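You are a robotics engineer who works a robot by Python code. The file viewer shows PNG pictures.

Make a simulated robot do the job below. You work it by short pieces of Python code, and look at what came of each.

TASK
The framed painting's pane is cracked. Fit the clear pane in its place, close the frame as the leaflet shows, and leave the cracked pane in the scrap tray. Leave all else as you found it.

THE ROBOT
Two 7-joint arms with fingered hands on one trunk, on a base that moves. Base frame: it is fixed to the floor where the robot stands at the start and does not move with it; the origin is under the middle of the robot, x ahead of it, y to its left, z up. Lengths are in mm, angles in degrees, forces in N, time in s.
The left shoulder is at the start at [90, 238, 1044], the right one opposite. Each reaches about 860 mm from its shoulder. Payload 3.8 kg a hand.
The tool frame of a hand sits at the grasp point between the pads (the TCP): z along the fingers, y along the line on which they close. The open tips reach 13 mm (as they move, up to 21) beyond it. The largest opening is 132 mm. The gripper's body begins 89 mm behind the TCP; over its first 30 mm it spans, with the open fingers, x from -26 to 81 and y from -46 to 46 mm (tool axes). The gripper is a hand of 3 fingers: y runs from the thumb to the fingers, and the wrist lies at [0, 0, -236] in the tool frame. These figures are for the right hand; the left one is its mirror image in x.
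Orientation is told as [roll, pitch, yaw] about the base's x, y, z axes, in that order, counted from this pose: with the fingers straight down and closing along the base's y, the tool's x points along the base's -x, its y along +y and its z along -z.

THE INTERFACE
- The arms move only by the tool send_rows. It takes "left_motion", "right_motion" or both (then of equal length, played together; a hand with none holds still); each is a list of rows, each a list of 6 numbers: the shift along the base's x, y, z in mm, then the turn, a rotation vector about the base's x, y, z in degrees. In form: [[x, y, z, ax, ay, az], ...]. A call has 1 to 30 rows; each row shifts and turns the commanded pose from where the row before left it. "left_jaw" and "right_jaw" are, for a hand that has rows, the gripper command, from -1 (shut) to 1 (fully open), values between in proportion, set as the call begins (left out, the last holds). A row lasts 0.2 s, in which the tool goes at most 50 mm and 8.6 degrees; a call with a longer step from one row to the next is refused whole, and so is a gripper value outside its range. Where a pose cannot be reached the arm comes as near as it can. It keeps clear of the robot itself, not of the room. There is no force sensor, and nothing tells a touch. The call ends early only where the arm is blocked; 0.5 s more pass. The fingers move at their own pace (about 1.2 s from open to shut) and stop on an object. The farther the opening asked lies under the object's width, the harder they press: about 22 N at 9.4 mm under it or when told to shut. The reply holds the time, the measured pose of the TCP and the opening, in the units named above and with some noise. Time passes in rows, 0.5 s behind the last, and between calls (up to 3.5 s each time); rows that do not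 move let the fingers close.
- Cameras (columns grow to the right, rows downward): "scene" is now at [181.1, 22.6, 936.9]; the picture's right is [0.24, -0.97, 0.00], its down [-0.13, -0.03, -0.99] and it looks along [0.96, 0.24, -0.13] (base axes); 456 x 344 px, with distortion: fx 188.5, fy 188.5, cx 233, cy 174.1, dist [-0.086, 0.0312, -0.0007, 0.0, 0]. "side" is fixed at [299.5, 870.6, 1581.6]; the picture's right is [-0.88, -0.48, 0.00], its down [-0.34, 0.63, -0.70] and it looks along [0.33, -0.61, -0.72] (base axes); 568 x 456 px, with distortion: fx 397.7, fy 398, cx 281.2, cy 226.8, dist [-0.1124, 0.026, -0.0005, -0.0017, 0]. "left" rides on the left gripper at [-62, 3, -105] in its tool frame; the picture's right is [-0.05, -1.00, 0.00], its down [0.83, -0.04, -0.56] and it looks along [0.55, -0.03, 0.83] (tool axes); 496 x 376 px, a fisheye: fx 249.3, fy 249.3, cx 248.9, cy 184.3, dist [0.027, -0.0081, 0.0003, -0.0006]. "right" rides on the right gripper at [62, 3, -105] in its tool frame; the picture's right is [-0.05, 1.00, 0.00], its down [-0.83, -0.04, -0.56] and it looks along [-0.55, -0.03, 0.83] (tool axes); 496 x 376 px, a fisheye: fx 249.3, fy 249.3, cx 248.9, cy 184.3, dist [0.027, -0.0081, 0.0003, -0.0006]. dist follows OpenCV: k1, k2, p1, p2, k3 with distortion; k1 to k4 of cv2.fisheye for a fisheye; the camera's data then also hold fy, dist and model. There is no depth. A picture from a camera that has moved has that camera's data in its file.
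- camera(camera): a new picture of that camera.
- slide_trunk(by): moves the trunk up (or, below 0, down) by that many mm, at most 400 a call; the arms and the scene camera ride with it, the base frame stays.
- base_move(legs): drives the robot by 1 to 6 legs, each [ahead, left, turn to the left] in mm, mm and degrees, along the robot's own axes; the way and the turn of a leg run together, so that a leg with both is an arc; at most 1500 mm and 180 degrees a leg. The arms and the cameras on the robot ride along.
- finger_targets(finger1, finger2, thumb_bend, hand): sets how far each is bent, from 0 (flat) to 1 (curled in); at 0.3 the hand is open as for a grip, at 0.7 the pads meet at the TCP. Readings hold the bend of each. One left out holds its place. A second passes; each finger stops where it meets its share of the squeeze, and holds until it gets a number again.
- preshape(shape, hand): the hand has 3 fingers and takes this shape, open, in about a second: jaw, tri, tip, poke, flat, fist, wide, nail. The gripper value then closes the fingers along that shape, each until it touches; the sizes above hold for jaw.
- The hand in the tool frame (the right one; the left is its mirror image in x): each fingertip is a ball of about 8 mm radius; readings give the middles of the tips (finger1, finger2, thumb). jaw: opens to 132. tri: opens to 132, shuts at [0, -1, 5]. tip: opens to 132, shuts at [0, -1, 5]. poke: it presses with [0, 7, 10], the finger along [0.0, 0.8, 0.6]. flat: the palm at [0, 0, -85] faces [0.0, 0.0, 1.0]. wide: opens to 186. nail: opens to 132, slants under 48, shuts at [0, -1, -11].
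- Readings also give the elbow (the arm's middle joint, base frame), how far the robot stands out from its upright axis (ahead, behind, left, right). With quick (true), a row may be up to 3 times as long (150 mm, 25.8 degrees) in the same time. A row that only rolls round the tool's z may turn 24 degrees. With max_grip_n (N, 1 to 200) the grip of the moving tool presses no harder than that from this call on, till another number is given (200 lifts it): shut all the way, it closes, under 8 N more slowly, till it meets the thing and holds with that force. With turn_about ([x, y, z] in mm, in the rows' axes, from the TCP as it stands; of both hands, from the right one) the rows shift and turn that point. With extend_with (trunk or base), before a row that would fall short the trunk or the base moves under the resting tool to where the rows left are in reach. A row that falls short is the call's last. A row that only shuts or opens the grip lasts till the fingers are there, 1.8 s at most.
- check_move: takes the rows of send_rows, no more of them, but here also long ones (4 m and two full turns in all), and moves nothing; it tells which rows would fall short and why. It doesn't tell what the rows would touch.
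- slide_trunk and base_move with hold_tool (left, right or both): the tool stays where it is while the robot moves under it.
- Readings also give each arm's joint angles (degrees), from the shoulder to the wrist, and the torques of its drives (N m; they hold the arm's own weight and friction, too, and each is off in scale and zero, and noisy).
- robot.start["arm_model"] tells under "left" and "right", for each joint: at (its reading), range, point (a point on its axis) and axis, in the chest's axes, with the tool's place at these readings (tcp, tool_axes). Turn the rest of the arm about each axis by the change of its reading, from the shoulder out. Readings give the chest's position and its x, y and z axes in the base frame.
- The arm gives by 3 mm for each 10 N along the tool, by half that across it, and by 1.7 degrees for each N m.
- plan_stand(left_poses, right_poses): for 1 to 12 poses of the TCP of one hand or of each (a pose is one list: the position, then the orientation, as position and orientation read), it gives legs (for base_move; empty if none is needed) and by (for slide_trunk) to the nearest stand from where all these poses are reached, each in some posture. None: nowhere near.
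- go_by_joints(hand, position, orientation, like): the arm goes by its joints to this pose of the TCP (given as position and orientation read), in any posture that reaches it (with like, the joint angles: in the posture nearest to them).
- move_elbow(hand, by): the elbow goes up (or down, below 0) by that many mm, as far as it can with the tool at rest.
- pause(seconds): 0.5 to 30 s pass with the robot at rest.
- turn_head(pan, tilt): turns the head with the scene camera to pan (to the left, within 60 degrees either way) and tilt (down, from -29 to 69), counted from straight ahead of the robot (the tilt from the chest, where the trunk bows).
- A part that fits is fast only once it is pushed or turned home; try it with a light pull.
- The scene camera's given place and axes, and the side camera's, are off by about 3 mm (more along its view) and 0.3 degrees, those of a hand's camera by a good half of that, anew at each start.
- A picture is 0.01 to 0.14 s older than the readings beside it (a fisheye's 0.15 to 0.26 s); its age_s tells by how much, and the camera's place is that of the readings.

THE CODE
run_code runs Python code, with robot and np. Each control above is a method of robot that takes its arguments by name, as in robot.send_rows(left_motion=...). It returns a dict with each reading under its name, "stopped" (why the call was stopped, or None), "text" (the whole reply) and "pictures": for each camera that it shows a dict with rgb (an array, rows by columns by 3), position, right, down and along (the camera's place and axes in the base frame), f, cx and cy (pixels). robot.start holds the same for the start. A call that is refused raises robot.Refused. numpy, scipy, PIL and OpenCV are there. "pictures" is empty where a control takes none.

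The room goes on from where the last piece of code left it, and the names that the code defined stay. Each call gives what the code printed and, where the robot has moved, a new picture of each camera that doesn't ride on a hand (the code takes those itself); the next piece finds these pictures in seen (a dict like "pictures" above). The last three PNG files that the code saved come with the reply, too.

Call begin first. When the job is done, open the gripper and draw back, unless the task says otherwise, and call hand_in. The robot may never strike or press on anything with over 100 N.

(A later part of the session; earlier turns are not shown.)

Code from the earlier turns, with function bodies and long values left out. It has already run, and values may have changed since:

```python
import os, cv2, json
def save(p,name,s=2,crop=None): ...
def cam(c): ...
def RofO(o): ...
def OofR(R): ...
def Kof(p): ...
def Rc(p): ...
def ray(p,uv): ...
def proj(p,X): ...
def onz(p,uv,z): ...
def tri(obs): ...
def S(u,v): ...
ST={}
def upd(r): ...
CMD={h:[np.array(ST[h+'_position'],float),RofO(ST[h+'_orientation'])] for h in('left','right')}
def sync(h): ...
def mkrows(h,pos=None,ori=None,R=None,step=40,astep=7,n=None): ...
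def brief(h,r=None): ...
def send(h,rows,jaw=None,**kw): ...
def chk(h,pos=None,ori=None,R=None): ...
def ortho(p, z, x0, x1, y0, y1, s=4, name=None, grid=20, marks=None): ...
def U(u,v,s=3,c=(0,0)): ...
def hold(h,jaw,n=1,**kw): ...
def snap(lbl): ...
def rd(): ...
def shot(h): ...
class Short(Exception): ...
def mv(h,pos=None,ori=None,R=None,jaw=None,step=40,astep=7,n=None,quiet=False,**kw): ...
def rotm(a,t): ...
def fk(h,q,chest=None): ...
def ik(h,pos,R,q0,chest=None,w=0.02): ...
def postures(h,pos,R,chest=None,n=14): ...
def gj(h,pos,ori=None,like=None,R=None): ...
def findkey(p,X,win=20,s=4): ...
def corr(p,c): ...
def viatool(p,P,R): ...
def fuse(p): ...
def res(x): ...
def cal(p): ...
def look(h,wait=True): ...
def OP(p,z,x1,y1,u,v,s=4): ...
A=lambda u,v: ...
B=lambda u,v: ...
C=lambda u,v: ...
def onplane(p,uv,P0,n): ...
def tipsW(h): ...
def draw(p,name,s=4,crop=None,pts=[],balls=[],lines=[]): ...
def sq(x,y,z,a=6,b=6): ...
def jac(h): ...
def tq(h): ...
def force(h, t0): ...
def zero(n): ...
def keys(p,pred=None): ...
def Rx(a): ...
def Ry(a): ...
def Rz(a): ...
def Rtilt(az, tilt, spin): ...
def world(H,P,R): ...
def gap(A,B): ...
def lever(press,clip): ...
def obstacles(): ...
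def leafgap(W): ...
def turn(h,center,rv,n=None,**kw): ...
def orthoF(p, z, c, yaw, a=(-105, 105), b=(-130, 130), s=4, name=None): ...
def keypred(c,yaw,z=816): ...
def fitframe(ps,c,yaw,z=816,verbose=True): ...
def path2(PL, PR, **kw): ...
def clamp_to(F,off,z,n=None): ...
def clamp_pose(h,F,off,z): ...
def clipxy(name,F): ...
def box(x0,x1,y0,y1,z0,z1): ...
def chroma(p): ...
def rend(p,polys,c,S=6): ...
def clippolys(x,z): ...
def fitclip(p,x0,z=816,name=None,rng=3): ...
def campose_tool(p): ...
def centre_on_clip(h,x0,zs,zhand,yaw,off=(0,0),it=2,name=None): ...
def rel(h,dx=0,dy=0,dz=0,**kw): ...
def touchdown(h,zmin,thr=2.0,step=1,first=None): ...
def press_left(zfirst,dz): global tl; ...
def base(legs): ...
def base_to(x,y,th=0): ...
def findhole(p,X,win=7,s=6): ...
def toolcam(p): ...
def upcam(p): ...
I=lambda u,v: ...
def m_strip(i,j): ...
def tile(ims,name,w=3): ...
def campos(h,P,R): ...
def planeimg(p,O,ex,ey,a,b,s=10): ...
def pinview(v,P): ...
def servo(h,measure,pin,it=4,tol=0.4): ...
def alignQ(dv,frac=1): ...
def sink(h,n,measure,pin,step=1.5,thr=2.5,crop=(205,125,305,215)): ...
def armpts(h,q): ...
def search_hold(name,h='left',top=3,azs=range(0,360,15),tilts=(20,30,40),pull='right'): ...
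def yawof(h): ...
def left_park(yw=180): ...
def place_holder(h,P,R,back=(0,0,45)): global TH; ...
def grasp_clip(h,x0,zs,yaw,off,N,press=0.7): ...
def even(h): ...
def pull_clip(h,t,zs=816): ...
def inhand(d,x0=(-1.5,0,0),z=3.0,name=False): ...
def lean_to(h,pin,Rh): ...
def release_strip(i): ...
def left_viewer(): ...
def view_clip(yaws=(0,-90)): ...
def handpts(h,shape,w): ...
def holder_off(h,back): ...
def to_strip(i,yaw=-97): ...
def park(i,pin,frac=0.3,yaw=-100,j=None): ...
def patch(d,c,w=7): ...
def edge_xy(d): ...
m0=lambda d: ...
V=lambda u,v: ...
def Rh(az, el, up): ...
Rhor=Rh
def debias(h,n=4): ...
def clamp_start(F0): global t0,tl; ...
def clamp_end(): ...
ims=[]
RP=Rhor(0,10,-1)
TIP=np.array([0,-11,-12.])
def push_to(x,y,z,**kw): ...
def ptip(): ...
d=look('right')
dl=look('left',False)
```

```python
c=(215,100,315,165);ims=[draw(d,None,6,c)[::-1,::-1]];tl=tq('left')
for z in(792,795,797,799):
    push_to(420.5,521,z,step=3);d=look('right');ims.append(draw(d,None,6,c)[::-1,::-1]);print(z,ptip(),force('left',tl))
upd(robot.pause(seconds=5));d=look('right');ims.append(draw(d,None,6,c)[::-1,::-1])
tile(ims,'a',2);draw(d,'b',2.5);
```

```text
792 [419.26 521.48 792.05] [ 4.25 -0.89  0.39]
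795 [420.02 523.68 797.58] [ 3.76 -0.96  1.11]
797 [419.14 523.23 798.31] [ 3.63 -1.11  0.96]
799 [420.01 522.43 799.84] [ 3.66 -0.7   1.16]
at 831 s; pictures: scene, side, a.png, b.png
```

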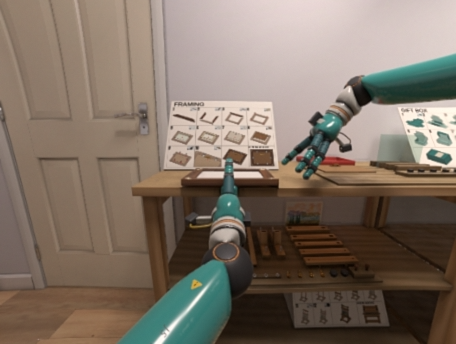

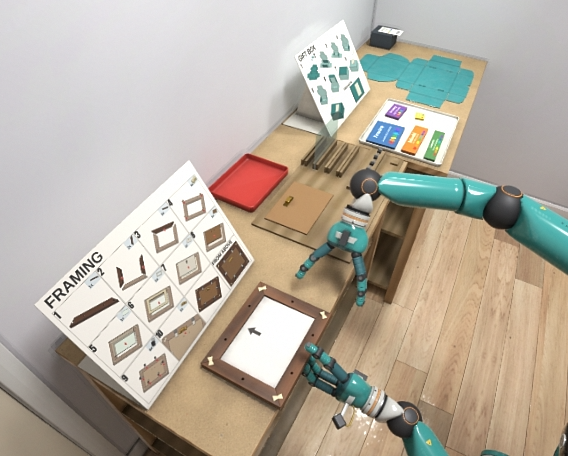

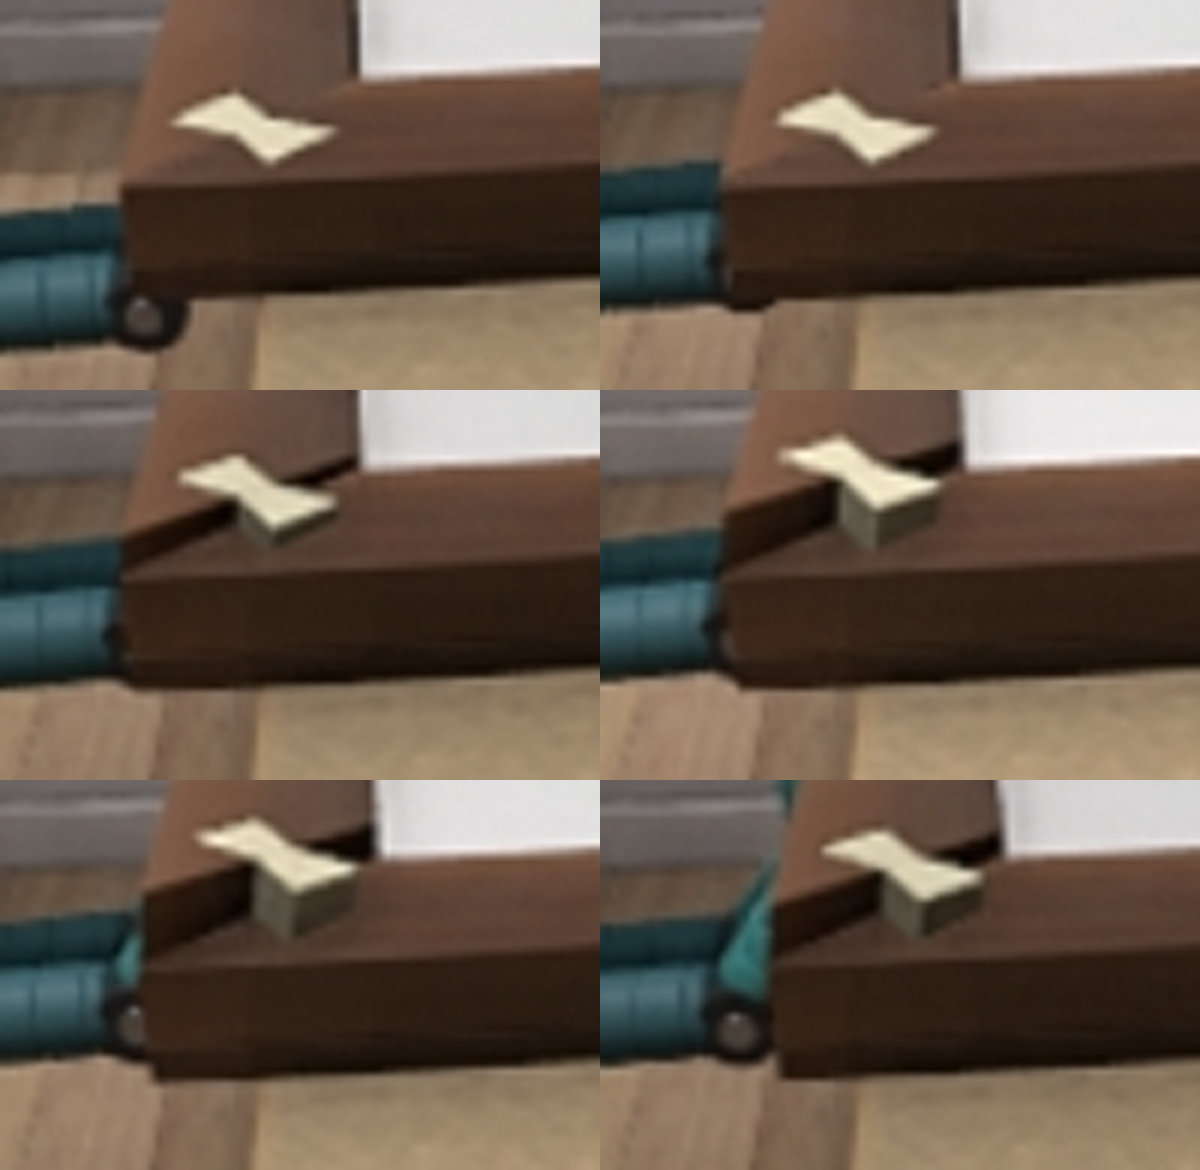

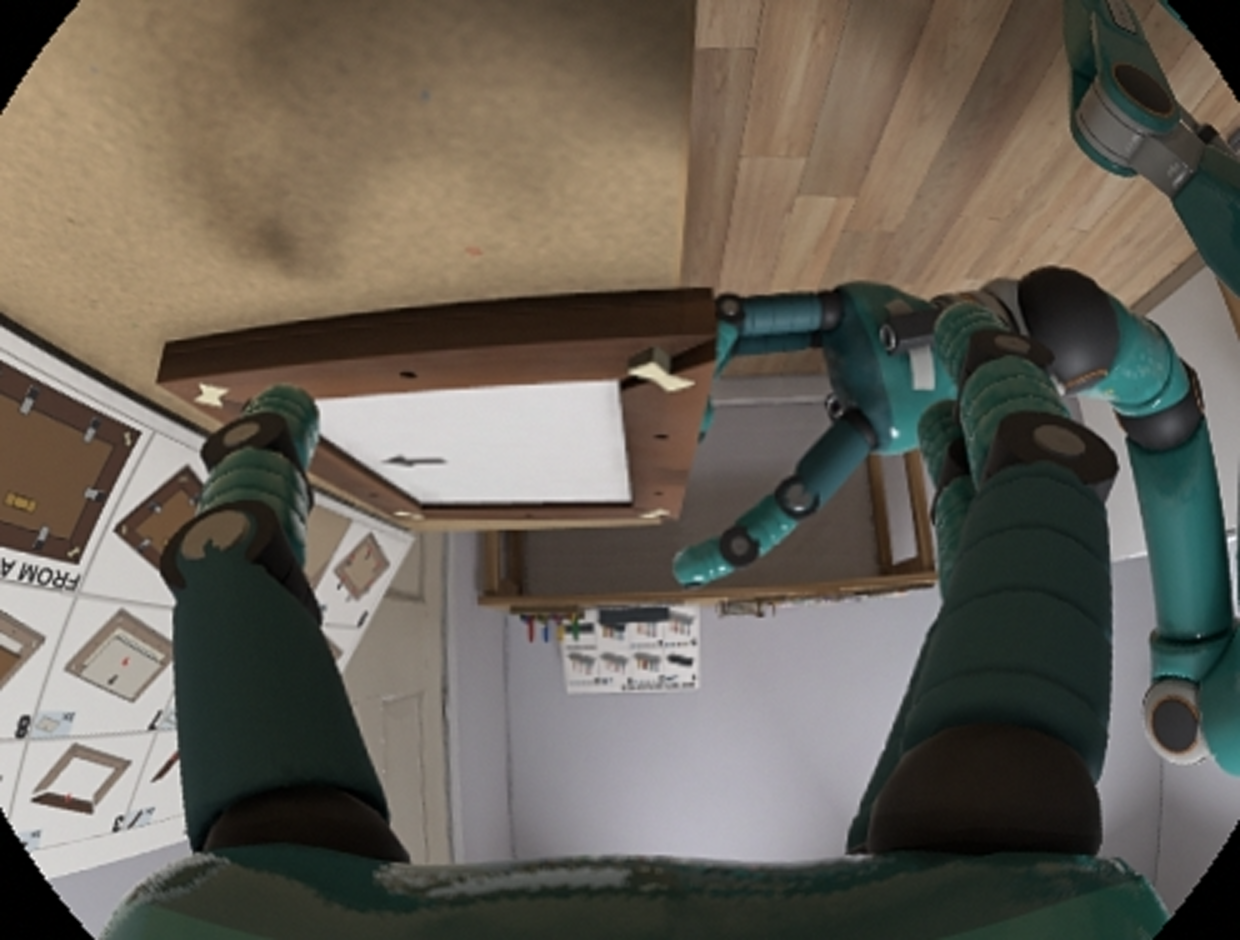

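```python
d=look('right',False);ims=[draw(d,None,6,c)[::-1,::-1]]
for z in(796,793,789):
    push_to(420.5,521,z,step=1);d=look('right');ims.append(draw(d,None,6,c)[::-1,::-1])
push_to(412,521,778,step=5)
tile(ims,'a',2);d=look('right');draw(d,'b',2.5);
```

```text
at 841 s; pictures: scene, side, a.png, b.png
```

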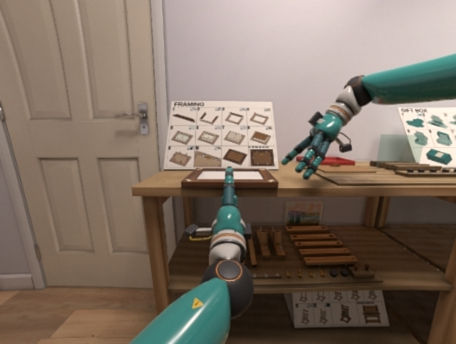

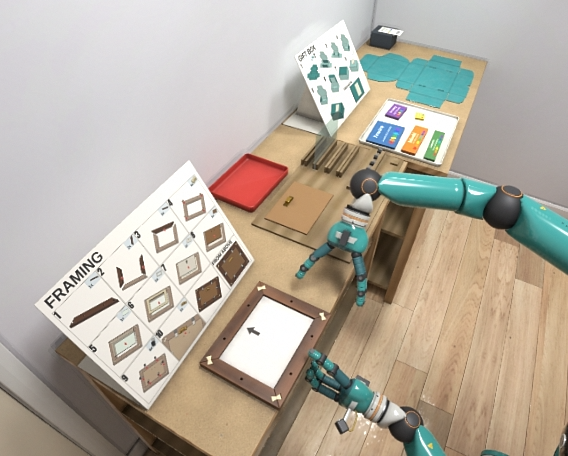

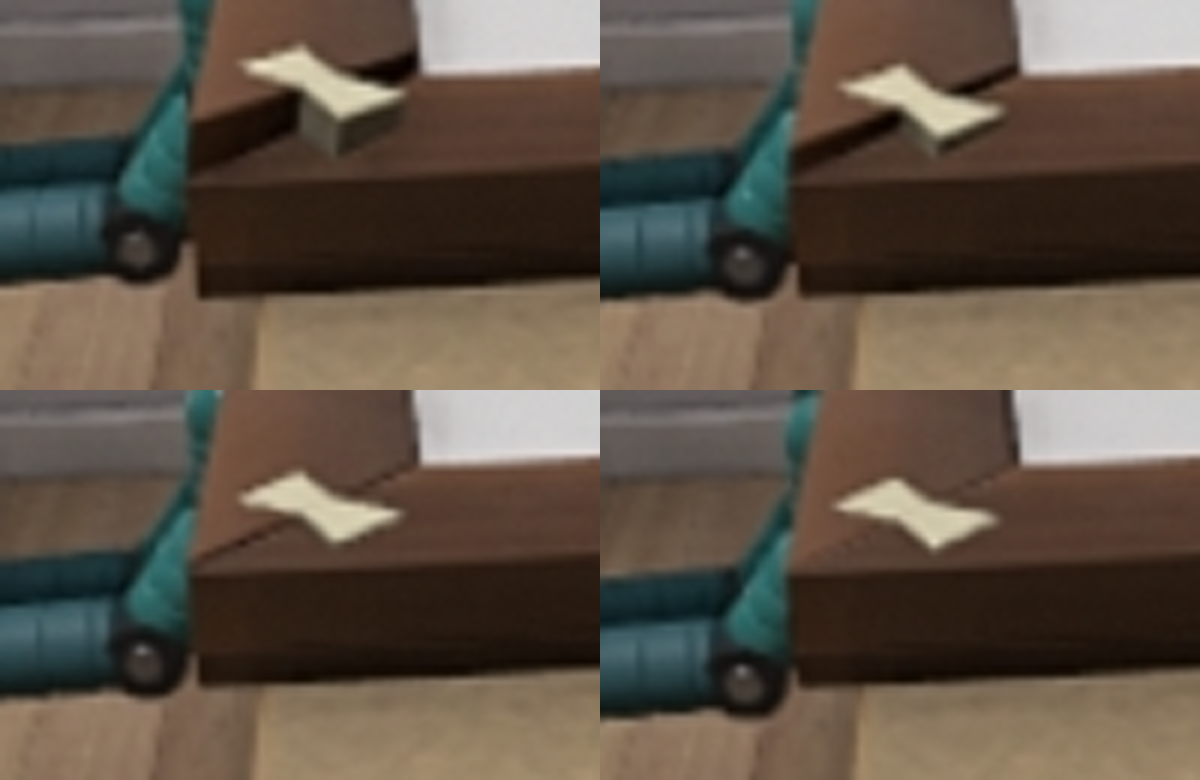

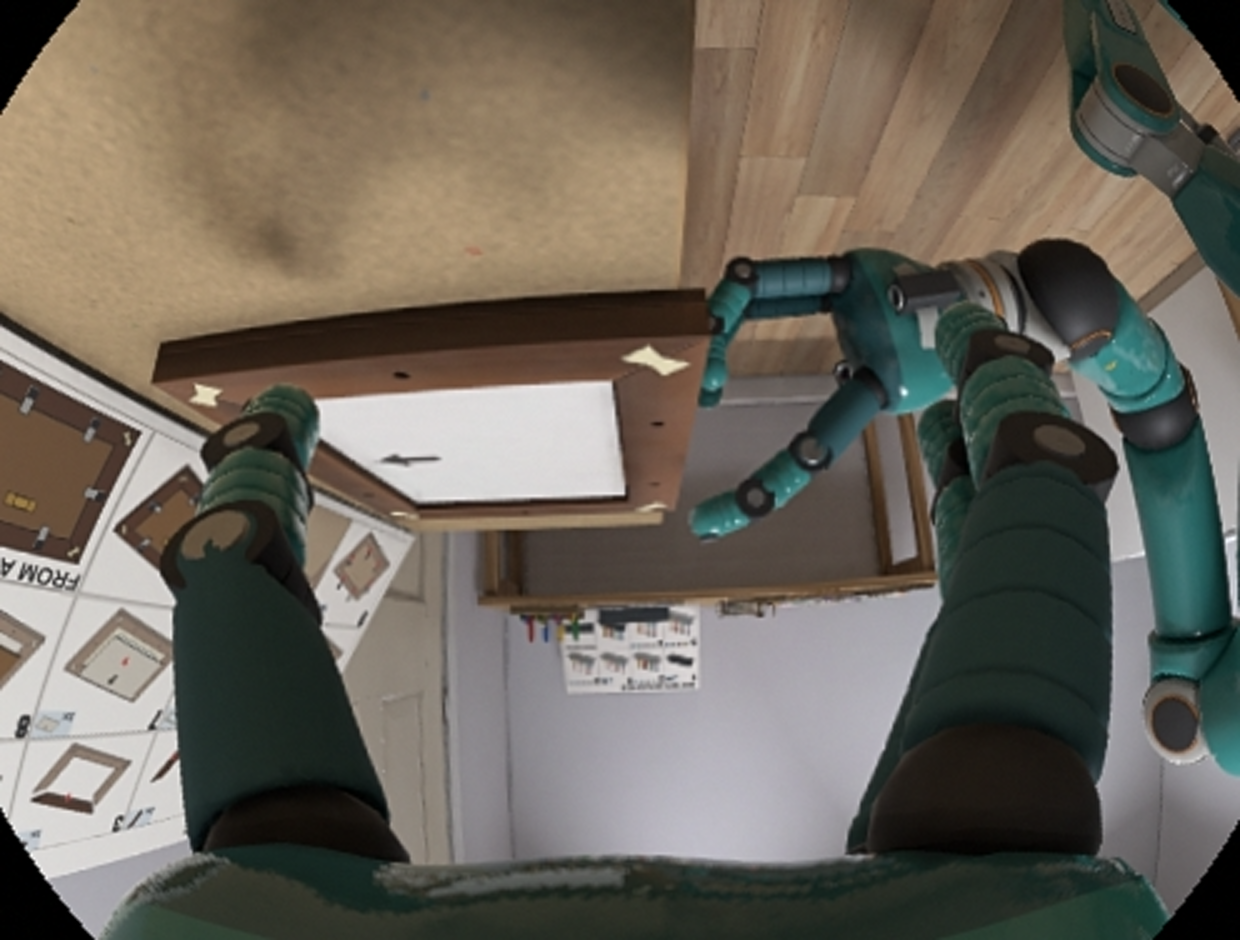

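```python
mv('right',[440,330,920],quiet=True);mv('right',[430,330,930],[0,0,90],quiet=True,jaw=0.5)
push_to(340,540,790)
def left_upright():
    mv('left',[330,640,860],R=Rhor(-10,-15,-1),quiet=True)
    mv('left',[360,660,910],R=Rhor(-10,-40,-1),quiet=True)
    upd(robot.move_elbow(hand='left',by=300));print(ST['left_joint angles'],ST['left_elbow'])
    mv('left',[400,680,930],[0,0,90]);print(ST['left_joint angles'],ST['left_elbow'])
upd(robot.preshape(shape='jaw',hand='left'));hold('left',0.5,3)
left_upright()
base_to(-50,521)
for a,cx in((0,520),(20,518),(37,503)):
    for h in('left','right'):
        P,R=clamp_pose(h,[cx,521,a],-3,817);q,e,m=ik(h,P,R,np.array(ST[h+'_joint angles']));print(a,h,P,q.round(),round(e,2),round(m),round(leafgap(world(handpts(h,'jaw',98),*clamp_pose(h,[cx,521,a],8,817)))))
```

```text
[124.2, 76.4, -94.5, 133.5, 42.6, -65.7, -88.5] [111.3, 972.1, 1144.0]
left pos [399.7, 680.6, 931.1] ori [0.1, 0.0, 90.0] w 96.4 err [-0.3  0.6  1.1] stop None
[132.0, 57.0, -91.1, 75.5, 109.3, -89.6, -134.4] [169.9, 872.8, 1160.7]
[-43.7, 516.6, -0.1] None []
0 left [520.  650.5 817. ] [ 116.   56.  -83.   89.   97.  -83. -127.] 0.0 32 56
0 right [520.  391.5 817. ] [ 117.   55.  -83.   88.   97.  -83. -127.] 0.0 32 56
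20 left [473.71 642.69 817.  ] [117.  60. -84. 101.  96. -81. -98.] 0.0 34 101
20 right [562.29 399.31 817.  ] [ 116.   48.  -82.   75.   96.  -85. -154.] 0.01 18 21
37 left [425.06 624.42 817.  ] [118.  60. -85. 112.  95. -80. -71.] 0.0 32 152
37 right [580.94 417.58 817.  ] [ 113.   43.  -74.   68.   90.  -89. -172.] 3.46 0 10
at 857 s; pictures: scene, side
```

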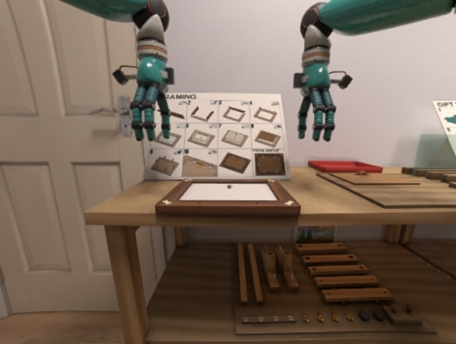

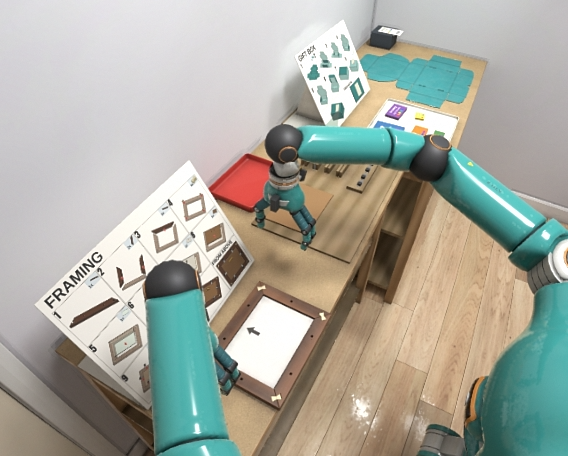

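```python
import inspect
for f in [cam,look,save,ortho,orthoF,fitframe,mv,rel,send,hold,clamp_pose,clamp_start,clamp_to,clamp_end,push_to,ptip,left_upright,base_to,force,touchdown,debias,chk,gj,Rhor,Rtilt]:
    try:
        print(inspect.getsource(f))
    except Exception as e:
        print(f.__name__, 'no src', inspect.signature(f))
p=cam('side'); save(p,'a.png',2)
pl=look('left'); pr=look('right')
save(pl,'b.png',2); save(pr,'c.png',2)
brief()
```

```text
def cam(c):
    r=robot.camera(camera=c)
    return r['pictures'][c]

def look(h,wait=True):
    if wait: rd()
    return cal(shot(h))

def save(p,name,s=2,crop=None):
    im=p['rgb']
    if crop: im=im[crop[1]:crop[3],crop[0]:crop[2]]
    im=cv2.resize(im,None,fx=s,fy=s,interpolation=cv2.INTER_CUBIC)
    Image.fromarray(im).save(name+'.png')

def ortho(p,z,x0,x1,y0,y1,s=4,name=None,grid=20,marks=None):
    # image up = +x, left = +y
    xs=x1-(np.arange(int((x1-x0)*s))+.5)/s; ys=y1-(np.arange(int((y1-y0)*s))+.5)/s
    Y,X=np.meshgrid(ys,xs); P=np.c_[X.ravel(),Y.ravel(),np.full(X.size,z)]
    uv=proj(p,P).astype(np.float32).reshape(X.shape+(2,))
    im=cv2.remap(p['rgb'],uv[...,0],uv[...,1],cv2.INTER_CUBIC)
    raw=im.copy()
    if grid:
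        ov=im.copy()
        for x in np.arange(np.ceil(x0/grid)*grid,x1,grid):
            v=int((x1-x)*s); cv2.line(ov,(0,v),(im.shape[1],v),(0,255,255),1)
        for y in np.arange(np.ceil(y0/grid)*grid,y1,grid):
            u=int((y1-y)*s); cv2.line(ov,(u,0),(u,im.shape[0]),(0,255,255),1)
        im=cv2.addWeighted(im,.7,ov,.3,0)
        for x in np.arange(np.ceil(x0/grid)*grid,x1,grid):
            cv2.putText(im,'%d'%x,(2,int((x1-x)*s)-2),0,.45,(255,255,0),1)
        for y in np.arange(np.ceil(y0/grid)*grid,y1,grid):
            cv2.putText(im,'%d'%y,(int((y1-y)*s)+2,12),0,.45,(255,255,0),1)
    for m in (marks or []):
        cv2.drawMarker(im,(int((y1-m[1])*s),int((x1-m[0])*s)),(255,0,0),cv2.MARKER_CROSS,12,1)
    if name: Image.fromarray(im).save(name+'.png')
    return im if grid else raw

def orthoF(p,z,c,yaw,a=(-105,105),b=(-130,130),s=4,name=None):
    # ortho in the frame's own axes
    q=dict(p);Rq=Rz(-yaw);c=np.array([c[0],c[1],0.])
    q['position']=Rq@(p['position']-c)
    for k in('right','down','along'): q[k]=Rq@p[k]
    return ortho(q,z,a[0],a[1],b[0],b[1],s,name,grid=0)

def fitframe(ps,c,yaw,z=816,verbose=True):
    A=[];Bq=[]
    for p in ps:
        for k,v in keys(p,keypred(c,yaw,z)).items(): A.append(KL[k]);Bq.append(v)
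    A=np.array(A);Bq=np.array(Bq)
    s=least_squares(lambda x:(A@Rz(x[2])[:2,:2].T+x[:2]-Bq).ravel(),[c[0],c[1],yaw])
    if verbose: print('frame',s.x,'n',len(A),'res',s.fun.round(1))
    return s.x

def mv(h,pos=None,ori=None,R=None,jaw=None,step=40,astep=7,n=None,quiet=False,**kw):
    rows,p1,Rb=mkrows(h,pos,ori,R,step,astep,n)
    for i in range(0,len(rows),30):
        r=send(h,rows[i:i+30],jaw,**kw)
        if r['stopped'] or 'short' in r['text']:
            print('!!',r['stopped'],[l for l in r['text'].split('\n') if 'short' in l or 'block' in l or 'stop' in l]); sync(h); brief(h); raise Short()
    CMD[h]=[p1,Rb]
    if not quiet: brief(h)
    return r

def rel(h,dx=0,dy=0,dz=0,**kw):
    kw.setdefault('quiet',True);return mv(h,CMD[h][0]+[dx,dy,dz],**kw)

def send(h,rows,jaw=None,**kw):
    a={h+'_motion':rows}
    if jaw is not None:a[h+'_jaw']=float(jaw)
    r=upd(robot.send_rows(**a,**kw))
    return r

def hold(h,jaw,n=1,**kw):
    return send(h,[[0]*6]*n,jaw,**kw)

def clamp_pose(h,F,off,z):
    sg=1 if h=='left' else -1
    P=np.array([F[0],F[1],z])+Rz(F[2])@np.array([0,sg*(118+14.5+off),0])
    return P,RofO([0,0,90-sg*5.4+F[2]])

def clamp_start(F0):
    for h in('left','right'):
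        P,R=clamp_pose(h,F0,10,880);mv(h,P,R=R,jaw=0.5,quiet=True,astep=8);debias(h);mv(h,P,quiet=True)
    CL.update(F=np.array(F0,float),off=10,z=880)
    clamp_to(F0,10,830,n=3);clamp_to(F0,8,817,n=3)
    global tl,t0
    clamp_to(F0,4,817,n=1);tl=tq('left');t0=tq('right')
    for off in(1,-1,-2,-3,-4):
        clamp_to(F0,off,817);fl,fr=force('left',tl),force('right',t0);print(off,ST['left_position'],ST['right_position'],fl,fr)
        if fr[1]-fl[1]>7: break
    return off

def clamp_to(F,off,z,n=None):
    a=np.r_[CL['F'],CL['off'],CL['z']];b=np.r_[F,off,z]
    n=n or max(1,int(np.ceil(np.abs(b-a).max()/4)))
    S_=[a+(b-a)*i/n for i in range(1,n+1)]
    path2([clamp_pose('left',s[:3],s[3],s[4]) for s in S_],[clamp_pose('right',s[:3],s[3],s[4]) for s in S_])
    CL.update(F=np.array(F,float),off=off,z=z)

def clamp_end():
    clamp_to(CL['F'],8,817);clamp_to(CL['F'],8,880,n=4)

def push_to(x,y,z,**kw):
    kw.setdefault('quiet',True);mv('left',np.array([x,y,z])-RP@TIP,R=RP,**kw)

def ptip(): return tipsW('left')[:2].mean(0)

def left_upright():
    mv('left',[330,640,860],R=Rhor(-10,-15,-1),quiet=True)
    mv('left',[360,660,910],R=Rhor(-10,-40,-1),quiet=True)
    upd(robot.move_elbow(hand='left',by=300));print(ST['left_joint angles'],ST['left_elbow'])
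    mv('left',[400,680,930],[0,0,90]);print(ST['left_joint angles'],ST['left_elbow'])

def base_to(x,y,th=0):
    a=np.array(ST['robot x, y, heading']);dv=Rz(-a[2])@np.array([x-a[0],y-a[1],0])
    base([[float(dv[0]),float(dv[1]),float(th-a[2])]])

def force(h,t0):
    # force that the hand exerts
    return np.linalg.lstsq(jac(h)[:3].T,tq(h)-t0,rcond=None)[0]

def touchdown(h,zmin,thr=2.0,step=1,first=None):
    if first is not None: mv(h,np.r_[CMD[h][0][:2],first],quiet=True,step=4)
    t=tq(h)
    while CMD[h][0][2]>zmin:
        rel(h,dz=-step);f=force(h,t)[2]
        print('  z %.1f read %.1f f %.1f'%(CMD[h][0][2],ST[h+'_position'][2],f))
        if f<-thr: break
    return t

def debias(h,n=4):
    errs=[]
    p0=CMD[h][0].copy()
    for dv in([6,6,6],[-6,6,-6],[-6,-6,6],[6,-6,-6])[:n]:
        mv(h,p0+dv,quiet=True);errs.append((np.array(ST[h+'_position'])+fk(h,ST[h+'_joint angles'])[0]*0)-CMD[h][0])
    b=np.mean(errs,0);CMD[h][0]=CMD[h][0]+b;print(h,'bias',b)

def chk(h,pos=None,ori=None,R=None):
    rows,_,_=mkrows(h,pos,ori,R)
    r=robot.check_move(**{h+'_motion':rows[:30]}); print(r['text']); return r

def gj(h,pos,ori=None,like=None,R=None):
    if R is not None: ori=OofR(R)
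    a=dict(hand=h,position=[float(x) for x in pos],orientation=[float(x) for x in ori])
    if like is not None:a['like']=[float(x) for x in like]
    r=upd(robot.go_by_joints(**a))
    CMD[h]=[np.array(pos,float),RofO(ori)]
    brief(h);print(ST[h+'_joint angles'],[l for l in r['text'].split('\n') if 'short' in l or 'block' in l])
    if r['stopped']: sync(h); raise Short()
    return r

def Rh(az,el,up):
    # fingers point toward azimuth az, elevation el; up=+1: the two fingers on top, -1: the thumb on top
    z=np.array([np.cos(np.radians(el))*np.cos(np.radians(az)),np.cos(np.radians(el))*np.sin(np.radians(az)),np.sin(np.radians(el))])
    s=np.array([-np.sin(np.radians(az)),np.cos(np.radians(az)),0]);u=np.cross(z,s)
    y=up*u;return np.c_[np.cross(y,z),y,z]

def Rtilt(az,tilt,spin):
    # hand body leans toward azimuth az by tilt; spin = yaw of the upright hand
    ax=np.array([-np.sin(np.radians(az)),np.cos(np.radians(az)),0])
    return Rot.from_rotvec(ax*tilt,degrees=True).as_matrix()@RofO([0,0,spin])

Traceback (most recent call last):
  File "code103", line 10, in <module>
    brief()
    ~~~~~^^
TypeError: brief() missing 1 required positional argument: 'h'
at 858 s; pictures: scene, side, a.png.png, b.png.png, c.png.png
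```

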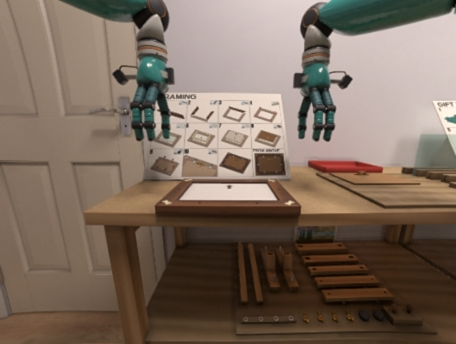

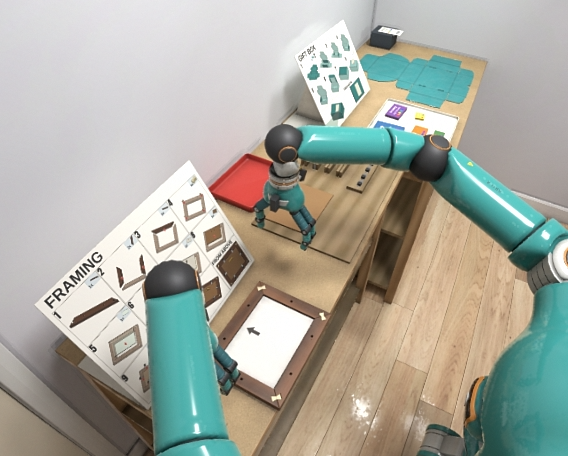

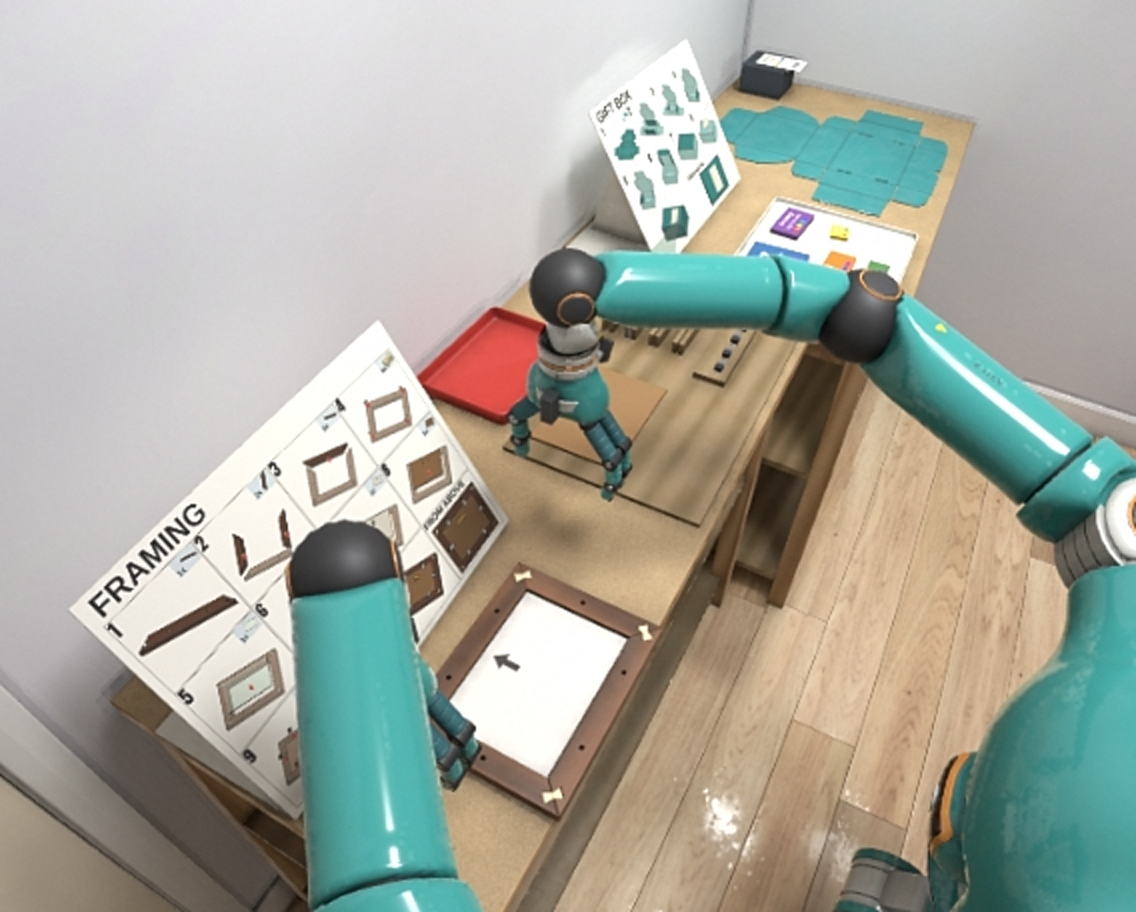

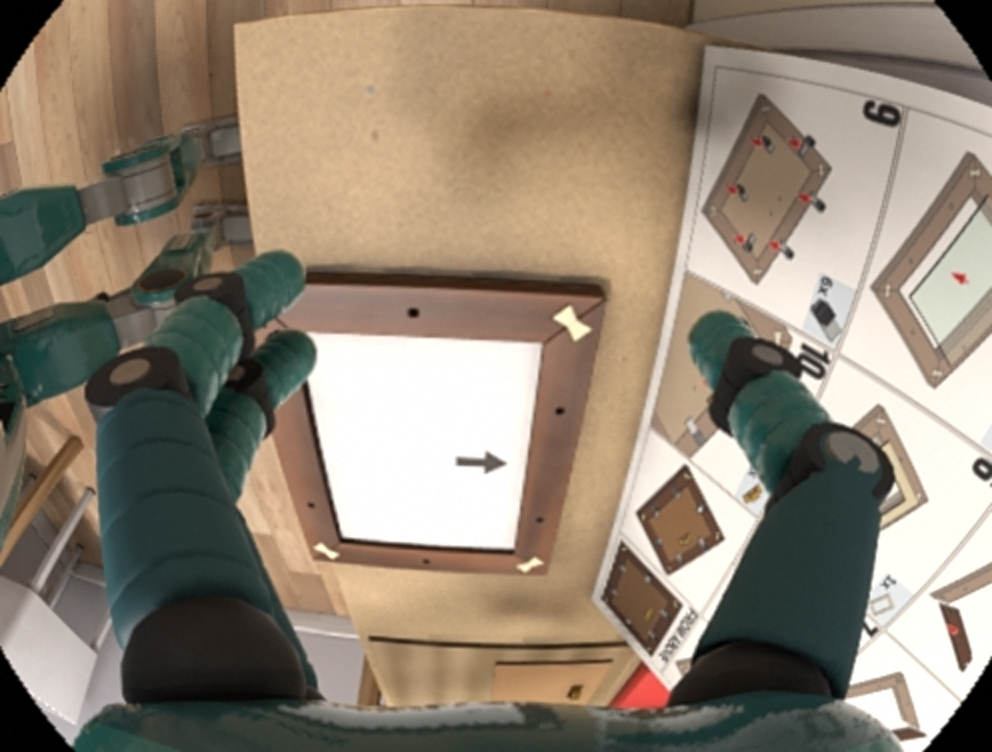

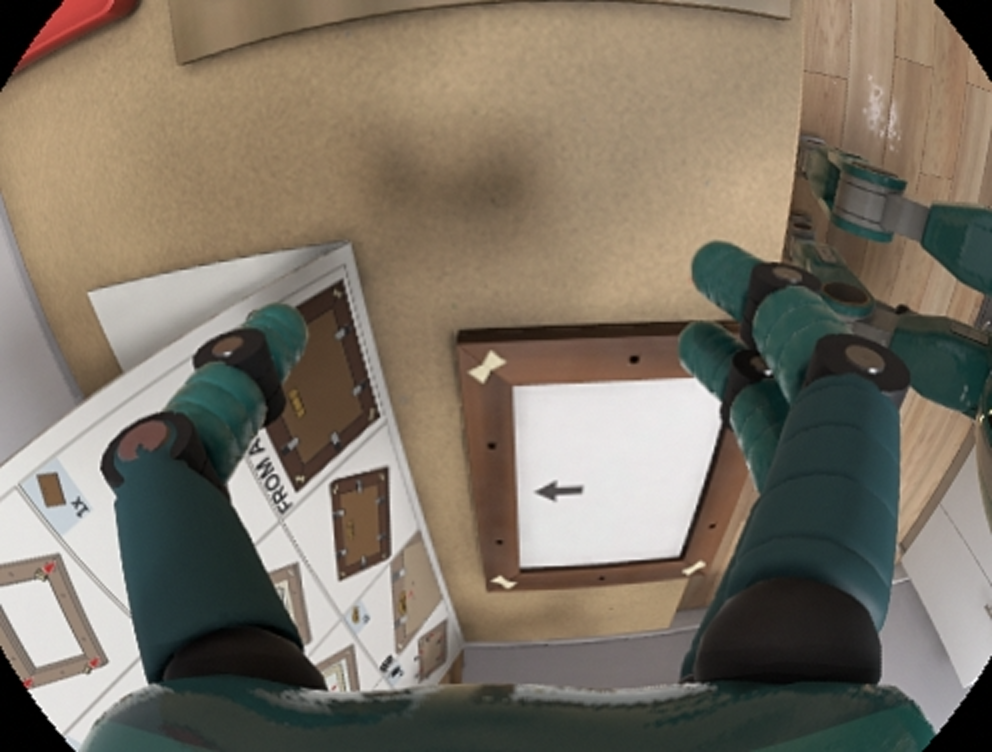

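```python
F=fitframe([pl,pr],(518,521),0)
print({k:v for k,v in ST.items() if k not in('text','pictures')})
```

```text
frame [518.58 519.51  -0.53] n 6 res [-0.3  0.1 -0.9  0.6 -0.6  0.8  1.6 -1.2  0.  -0.5  0.1  0.2]
{'stopped': None, 't': 858.0, 'left_position': [559.0, 678.3, 930.1], 'left_orientation': [-0.1, 0.0, 89.8], 'left_width': 96.4, 'left_shape': 'jaw', 'left_bend': [0.4, 0.4, 0.41], 'left_fingertips': [[-13.0, 57.2, 5.0], [12.0, 56.6, 4.6], [0.7, -58.5, 4.4]], 'left_joint angles': [132.0, 57.0, -91.1, 75.6, 109.2, -89.5, -134.3], 'left_joint torques': [15.7, 3.25, 6.47, -1.69, -0.02, -0.05, 0.02], 'left_elbow': [332.9, 873.1, 1159.6], 'right_position': [585.0, 328.3, 930.9], 'right_orientation': [-0.1, 0.1, 89.6], 'right_width': 97.7, 'right_shape': 'jaw', 'right_bend': [0.4, 0.4, 0.41], 'right_fingertips': [[12.3, 57.8, 6.2], [-11.7, 56.7, 5.4], [-1.0, -59.5, 3.2]], 'right_joint angles': [122.2, 54.4, -74.2, 66.3, 97.6, -98.6, -139.9], 'right_joint torques': [16.44, 4.16, 5.37, -1.0, -0.04, 0.0, 0.01], 'right_elbow': [339.9, 163.9, 1118.9], 'trunk travel left (down, up)': [-350.0, 132.0], 'robot x, y, heading': [-43.4, 516.6, -0.1], 'stands out': [710.0, 280.0, 431.0, 420.0], 'chest position': [0.6, 519.6, 1048.2], 'chest axes': [[0.8737, -0.0048, -0.4865], [0.0055, 1.0, 0.0], [0.4865, -0.0027, 0.8737]], 'head pan, tilt': [-0.1, 12.1], 'cut short': 'leg 1', "left joints allow a turn about the tool's z of": [40.0, -320.0], "right joints allow a turn about the tool's z of": [310.0, -30.0], 'left hand out of reach, approached as far as the arm can': 'row 1', 'right hand out of reach, approached as far as the arm can': 'row 5 (row 5: joint 4, 6 at its end (1 is at the shoulder); short by 25.0 mm and 6.0 degrees)'}
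at 858 s; pictures: none, as the robot has not moved
```

```python
CLC={'left':dict(flip=False,u=0),'right':dict(flip=True,u=-18)}
def clamp_pose(h,F,off,z):
    sg=1 if h=='left' else -1;c=CLC[h]
    P=np.array([F[0],F[1],z])+Rz(F[2])@np.array([c['u'],sg*(118+14.5+off),0])
    yaw=(-90+sg*5.4) if c['flip'] else (90-sg*5.4)
    return P,RofO([0,0,yaw+F[2]])
def cxof(a):
    a=np.radians(a);lo=441+max(79*np.cos(a),104*np.sin(a));hi=649-(93*np.cos(a)+118*np.sin(a));return lo,hi
for h in('left','right'):
    q=np.array(ST[h+'_joint angles'],float)
    if h=='right': q[6]+=180
    for a in(0,10,20,30,37):
        lo,hi=cxof(a);Fa=[min(520,(lo+hi)/2),521,a]
        for off,z in((-4,817),(8,817),(8,880)):
            P,R=clamp_pose(h,Fa,off,z);q,e,m=ik(h,P,R,q)
            print(h,a,'%.1f %.1f'%(lo,hi),off,z,P.round(),'err %.1f marg %.0f'%(e,m),q.round(),'leaf %.0f'%leafgap(world(handpts(h,'jaw',98),P,R)))
```

```text
left 0 520.0 556.0 -4 817 [520. 650. 817.] err 0.0 marg 32 [ 117.   56.  -83.   89.   97.  -83. -127.] leaf 56
left 0 520.0 556.0 8 817 [520. 662. 817.] err 0.0 marg 32 [ 116.   58.  -83.   90.   97.  -83. -128.] leaf 56
left 0 520.0 556.0 8 880 [520. 662. 880.] err 0.0 marg 27 [ 123.   59.  -83.   89.  102.  -88. -129.] leaf 87
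left 10 518.8 536.9 -4 817 [498. 648. 817.] err 0.0 marg 33 [ 117.   58.  -84.   95.   97.  -82. -113.] leaf 76
left 10 518.8 536.9 8 817 [496. 659. 817.] err 0.0 marg 33 [ 116.   60.  -84.   97.   97.  -82. -113.] leaf 77
left 10 518.8 536.9 8 880 [496. 659. 880.] err 0.0 marg 28 [ 123.   62.  -83.   96.  102.  -87. -114.] leaf 108
left 20 515.2 521.3 -4 817 [474. 642. 817.] err 0.0 marg 34 [117.  59. -84. 101.  96. -81. -98.] leaf 98
left 20 515.2 521.3 8 817 [470. 653. 817.] err 0.0 marg 34 [117.  61. -84. 103.  96. -81. -98.] leaf 101
left 20 515.2 521.3 8 880 [470. 653. 880.] err 0.0 marg 29 [ 124.   63.  -83.  102.  103.  -86. -100.] leaf 132
left 30 509.4 509.5 -4 817 [445. 632. 817.] err 0.0 marg 34 [118.  60. -84. 108.  96. -81. -82.] leaf 126
left 30 509.4 509.5 8 817 [439. 643. 817.] err 0.0 marg 34 [117.  62. -84. 110.  96. -81. -82.] leaf 131
left 30 509.4 509.5 8 880 [439. 643. 880.] err 0.0 marg 29 [124.  64. -83. 109. 103. -86. -84.] leaf 162
left 37 504.1 503.7 -4 817 [427. 624. 817.] err 0.0 marg 33 [118.  60. -85. 111.  96. -80. -71.] leaf 145
left 37 504.1 503.7 8 817 [419. 633. 817.] err 0.0 marg 30 [118.  62. -84. 114.  95. -80. -71.] leaf 152
left 37 504.1 503.7 8 880 [419. 633. 880.] err 0.0 marg 30 [125.  64. -82. 113. 103. -85. -73.] leaf 182
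right 0 520.0 556.0 -4 817 [502. 392. 817.] err 0.0 marg 33 [118.  57. -85.  94.  97. -82.  67.] leaf 72
right 0 520.0 556.0 8 817 [502. 380. 817.] err 0.0 marg 33 [117.  58. -84.  94.  97. -82.  66.] leaf 72
right 0 520.0 556.0 8 880 [502. 380. 880.] err 0.0 marg 28 [124.  60. -84.  93. 103. -87.  65.] leaf 103
right 10 518.8 536.9 -4 817 [525. 391. 817.] err 0.0 marg 33 [118.  55. -84.  87.  97. -82.  53.] leaf 53
right 10 518.8 536.9 8 817 [527. 380. 817.] err 0.0 marg 33 [117.  56. -84.  87.  97. -82.  52.] leaf 51
right 10 518.8 536.9 8 880 [527. 380. 880.] err 0.0 marg 28 [124.  57. -85.  86. 103. -87.  51.] leaf 81
right 20 515.2 521.3 -4 817 [545. 394. 817.] err 0.0 marg 32 [118.  52. -84.  81.  98. -83.  39.] leaf 34
right 20 515.2 521.3 8 817 [549. 383. 817.] err 0.0 marg 32 [117.  53. -84.  80.  98. -83.  38.] leaf 31
right 20 515.2 521.3 8 880 [549. 383. 880.] err 0.0 marg 27 [124.  54. -85.  79. 103. -88.  37.] leaf 61
right 30 509.4 509.5 -4 817 [558. 401. 817.] err 0.0 marg 32 [118.  49. -84.  76.  98. -83.  27.] leaf 24
right 30 509.4 509.5 8 817 [564. 390. 817.] err 0.0 marg 31 [117.  50. -84.  75.  98. -84.  26.] leaf 19
right 30 509.4 509.5 8 880 [564. 390. 880.] err 0.0 marg 27 [124.  51. -85.  74. 103. -88.  25.] leaf 49
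right 37 504.1 503.7 -4 817 [567. 408. 817.] err 0.0 marg 31 [118.  47. -84.  73.  98. -84.  19.] leaf 18
right 37 504.1 503.7 8 817 [574. 398. 817.] err 0.0 marg 31 [118.  47. -84.  71.  98. -84.  17.] leaf 12
right 37 504.1 503.7 8 880 [574. 398. 880.] err 0.0 marg 26 [124.  48. -85.  70. 102. -89.  16.] leaf 42
at 858 s; pictures: none, as the robot has not moved
```

```python
mv('right',[510,350,930],quiet=True)
for y in(30,-30,-95.4): mv('right',ori=[0,0,y],quiet=True,astep=20)
print(ST['right_joint angles'])
F0=np.array([518.6,519.8,-0.4])
off=clamp_start(F0);print(off)
pl=look('left');pr=look('right',False);save(pl,'a');save(pr,'b')
```

```text
[128.8, 63.6, -84.1, 89.8, 106.6, -91.3, 59.4]
left bias [-1.84  1.18 -0.85]
right bias [-0.08  0.37 -1.6 ]
1 [521.0, 653.2, 816.9] [501.3, 386.6, 817.6] [ 1.    0.49 -0.68] [ 0.26  0.69 -0.1 ]
-1 [520.9, 651.9, 817.4] [499.3, 388.6, 817.5] [ 0.81 -1.2  -1.01] [ 0.31  1.34 -0.01]
-2 [521.3, 651.3, 817.6] [499.9, 388.5, 818.5] [ 0.43 -2.04 -0.16] [ 0.12  2.9  -0.81]
-3 [521.3, 651.4, 817.6] [501.0, 388.8, 818.6] [-0.19 -2.11 -0.04] [ 1.48  4.75 -0.75]
-4 [521.8, 651.1, 817.9] [501.0, 389.2, 818.8] [ 0.14 -5.8   0.08] [ 0.7   6.11 -1.43]
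-4
at 877 s; pictures: scene, side, a.png, b.png
```

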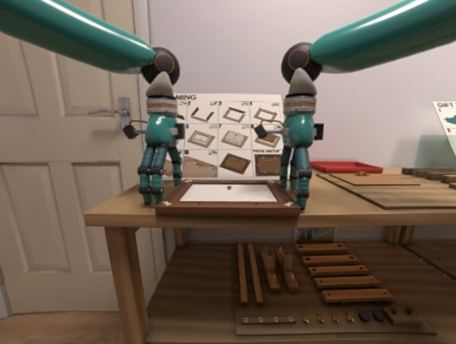

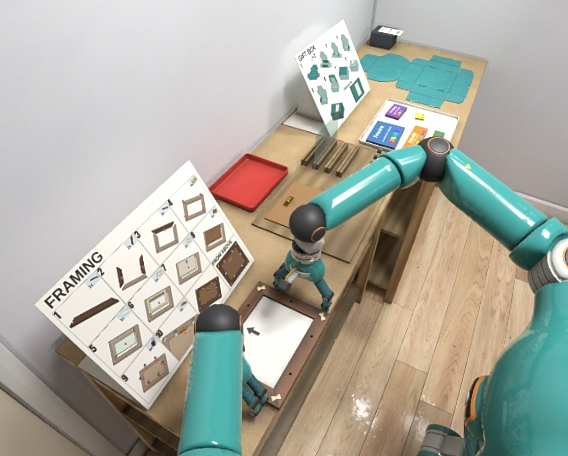

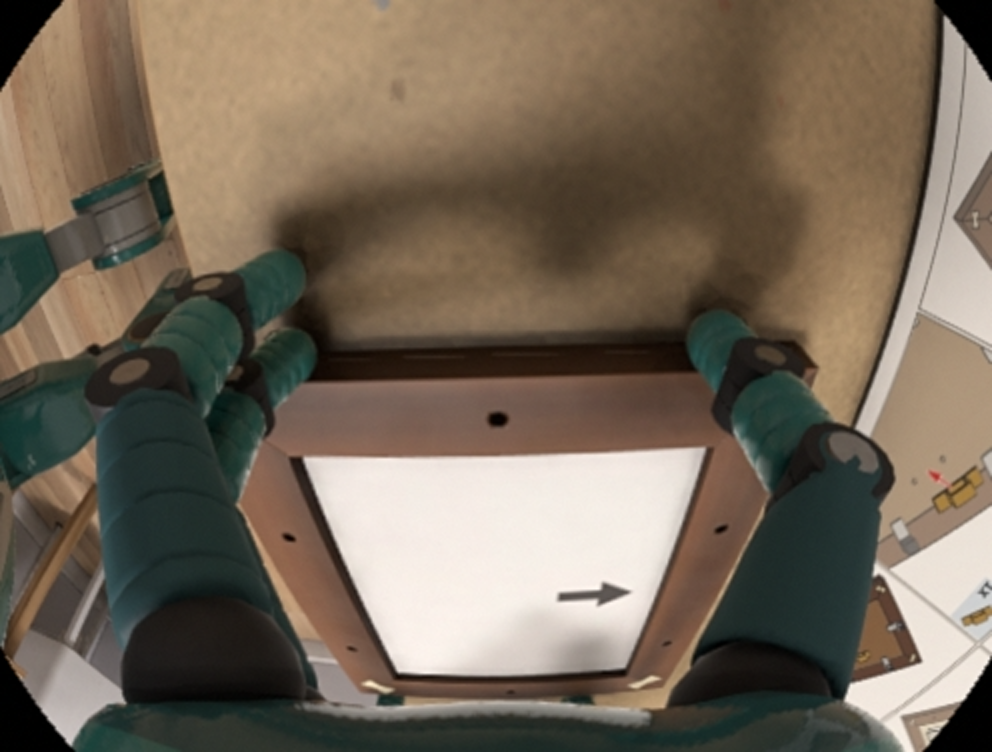

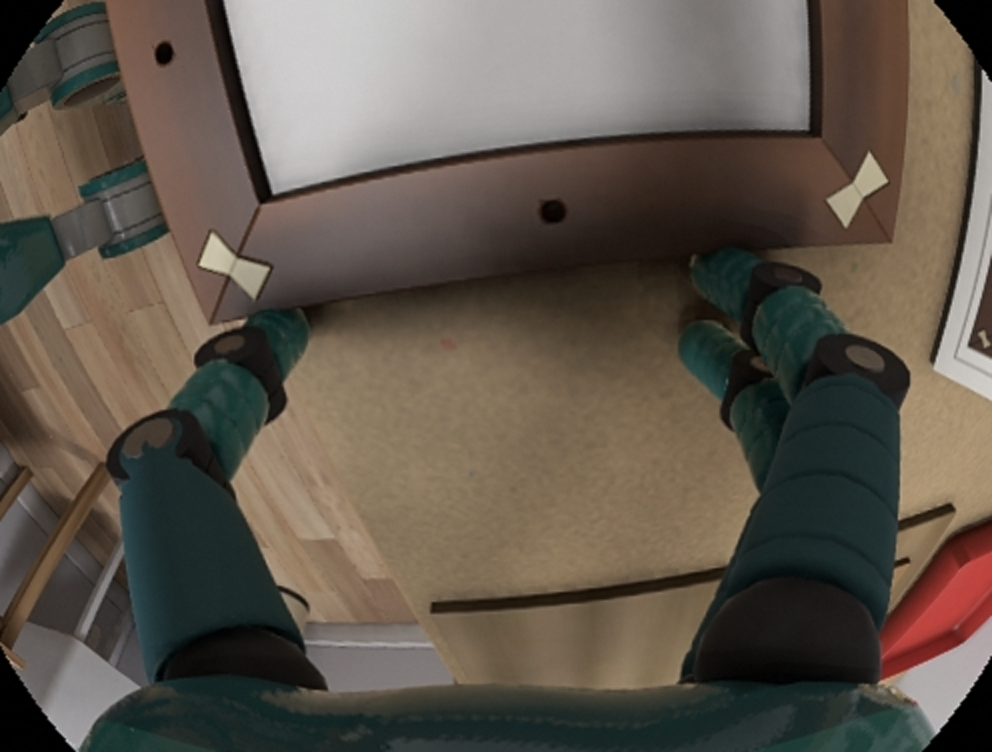

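```python
clamp_to([520,521,10],-3.5,817,n=5);clamp_to([518.5,521,20],-3.5,817,n=5)
pl=look('left');pr=look('right',False);save(pl,'a');save(pr,'b')
F=fitframe([pl,pr],(518.5,521),20)
print(ST['left_position'],ST['right_position'],CMD['left'][0],CMD['right'][0])
```

```text
frame [518.35 520.89  19.57] n 4 res [ 0.2 -0.7 -0.6 -0.1  0.4  0.8  0.1 -0.1]
[475.5, 644.1, 817.1] [547.8, 392.2, 817.0] [474.38 642.22 817.  ] [545.71 393.62 817.  ]
at 880 s; pictures: scene, side, a.png, b.png
```

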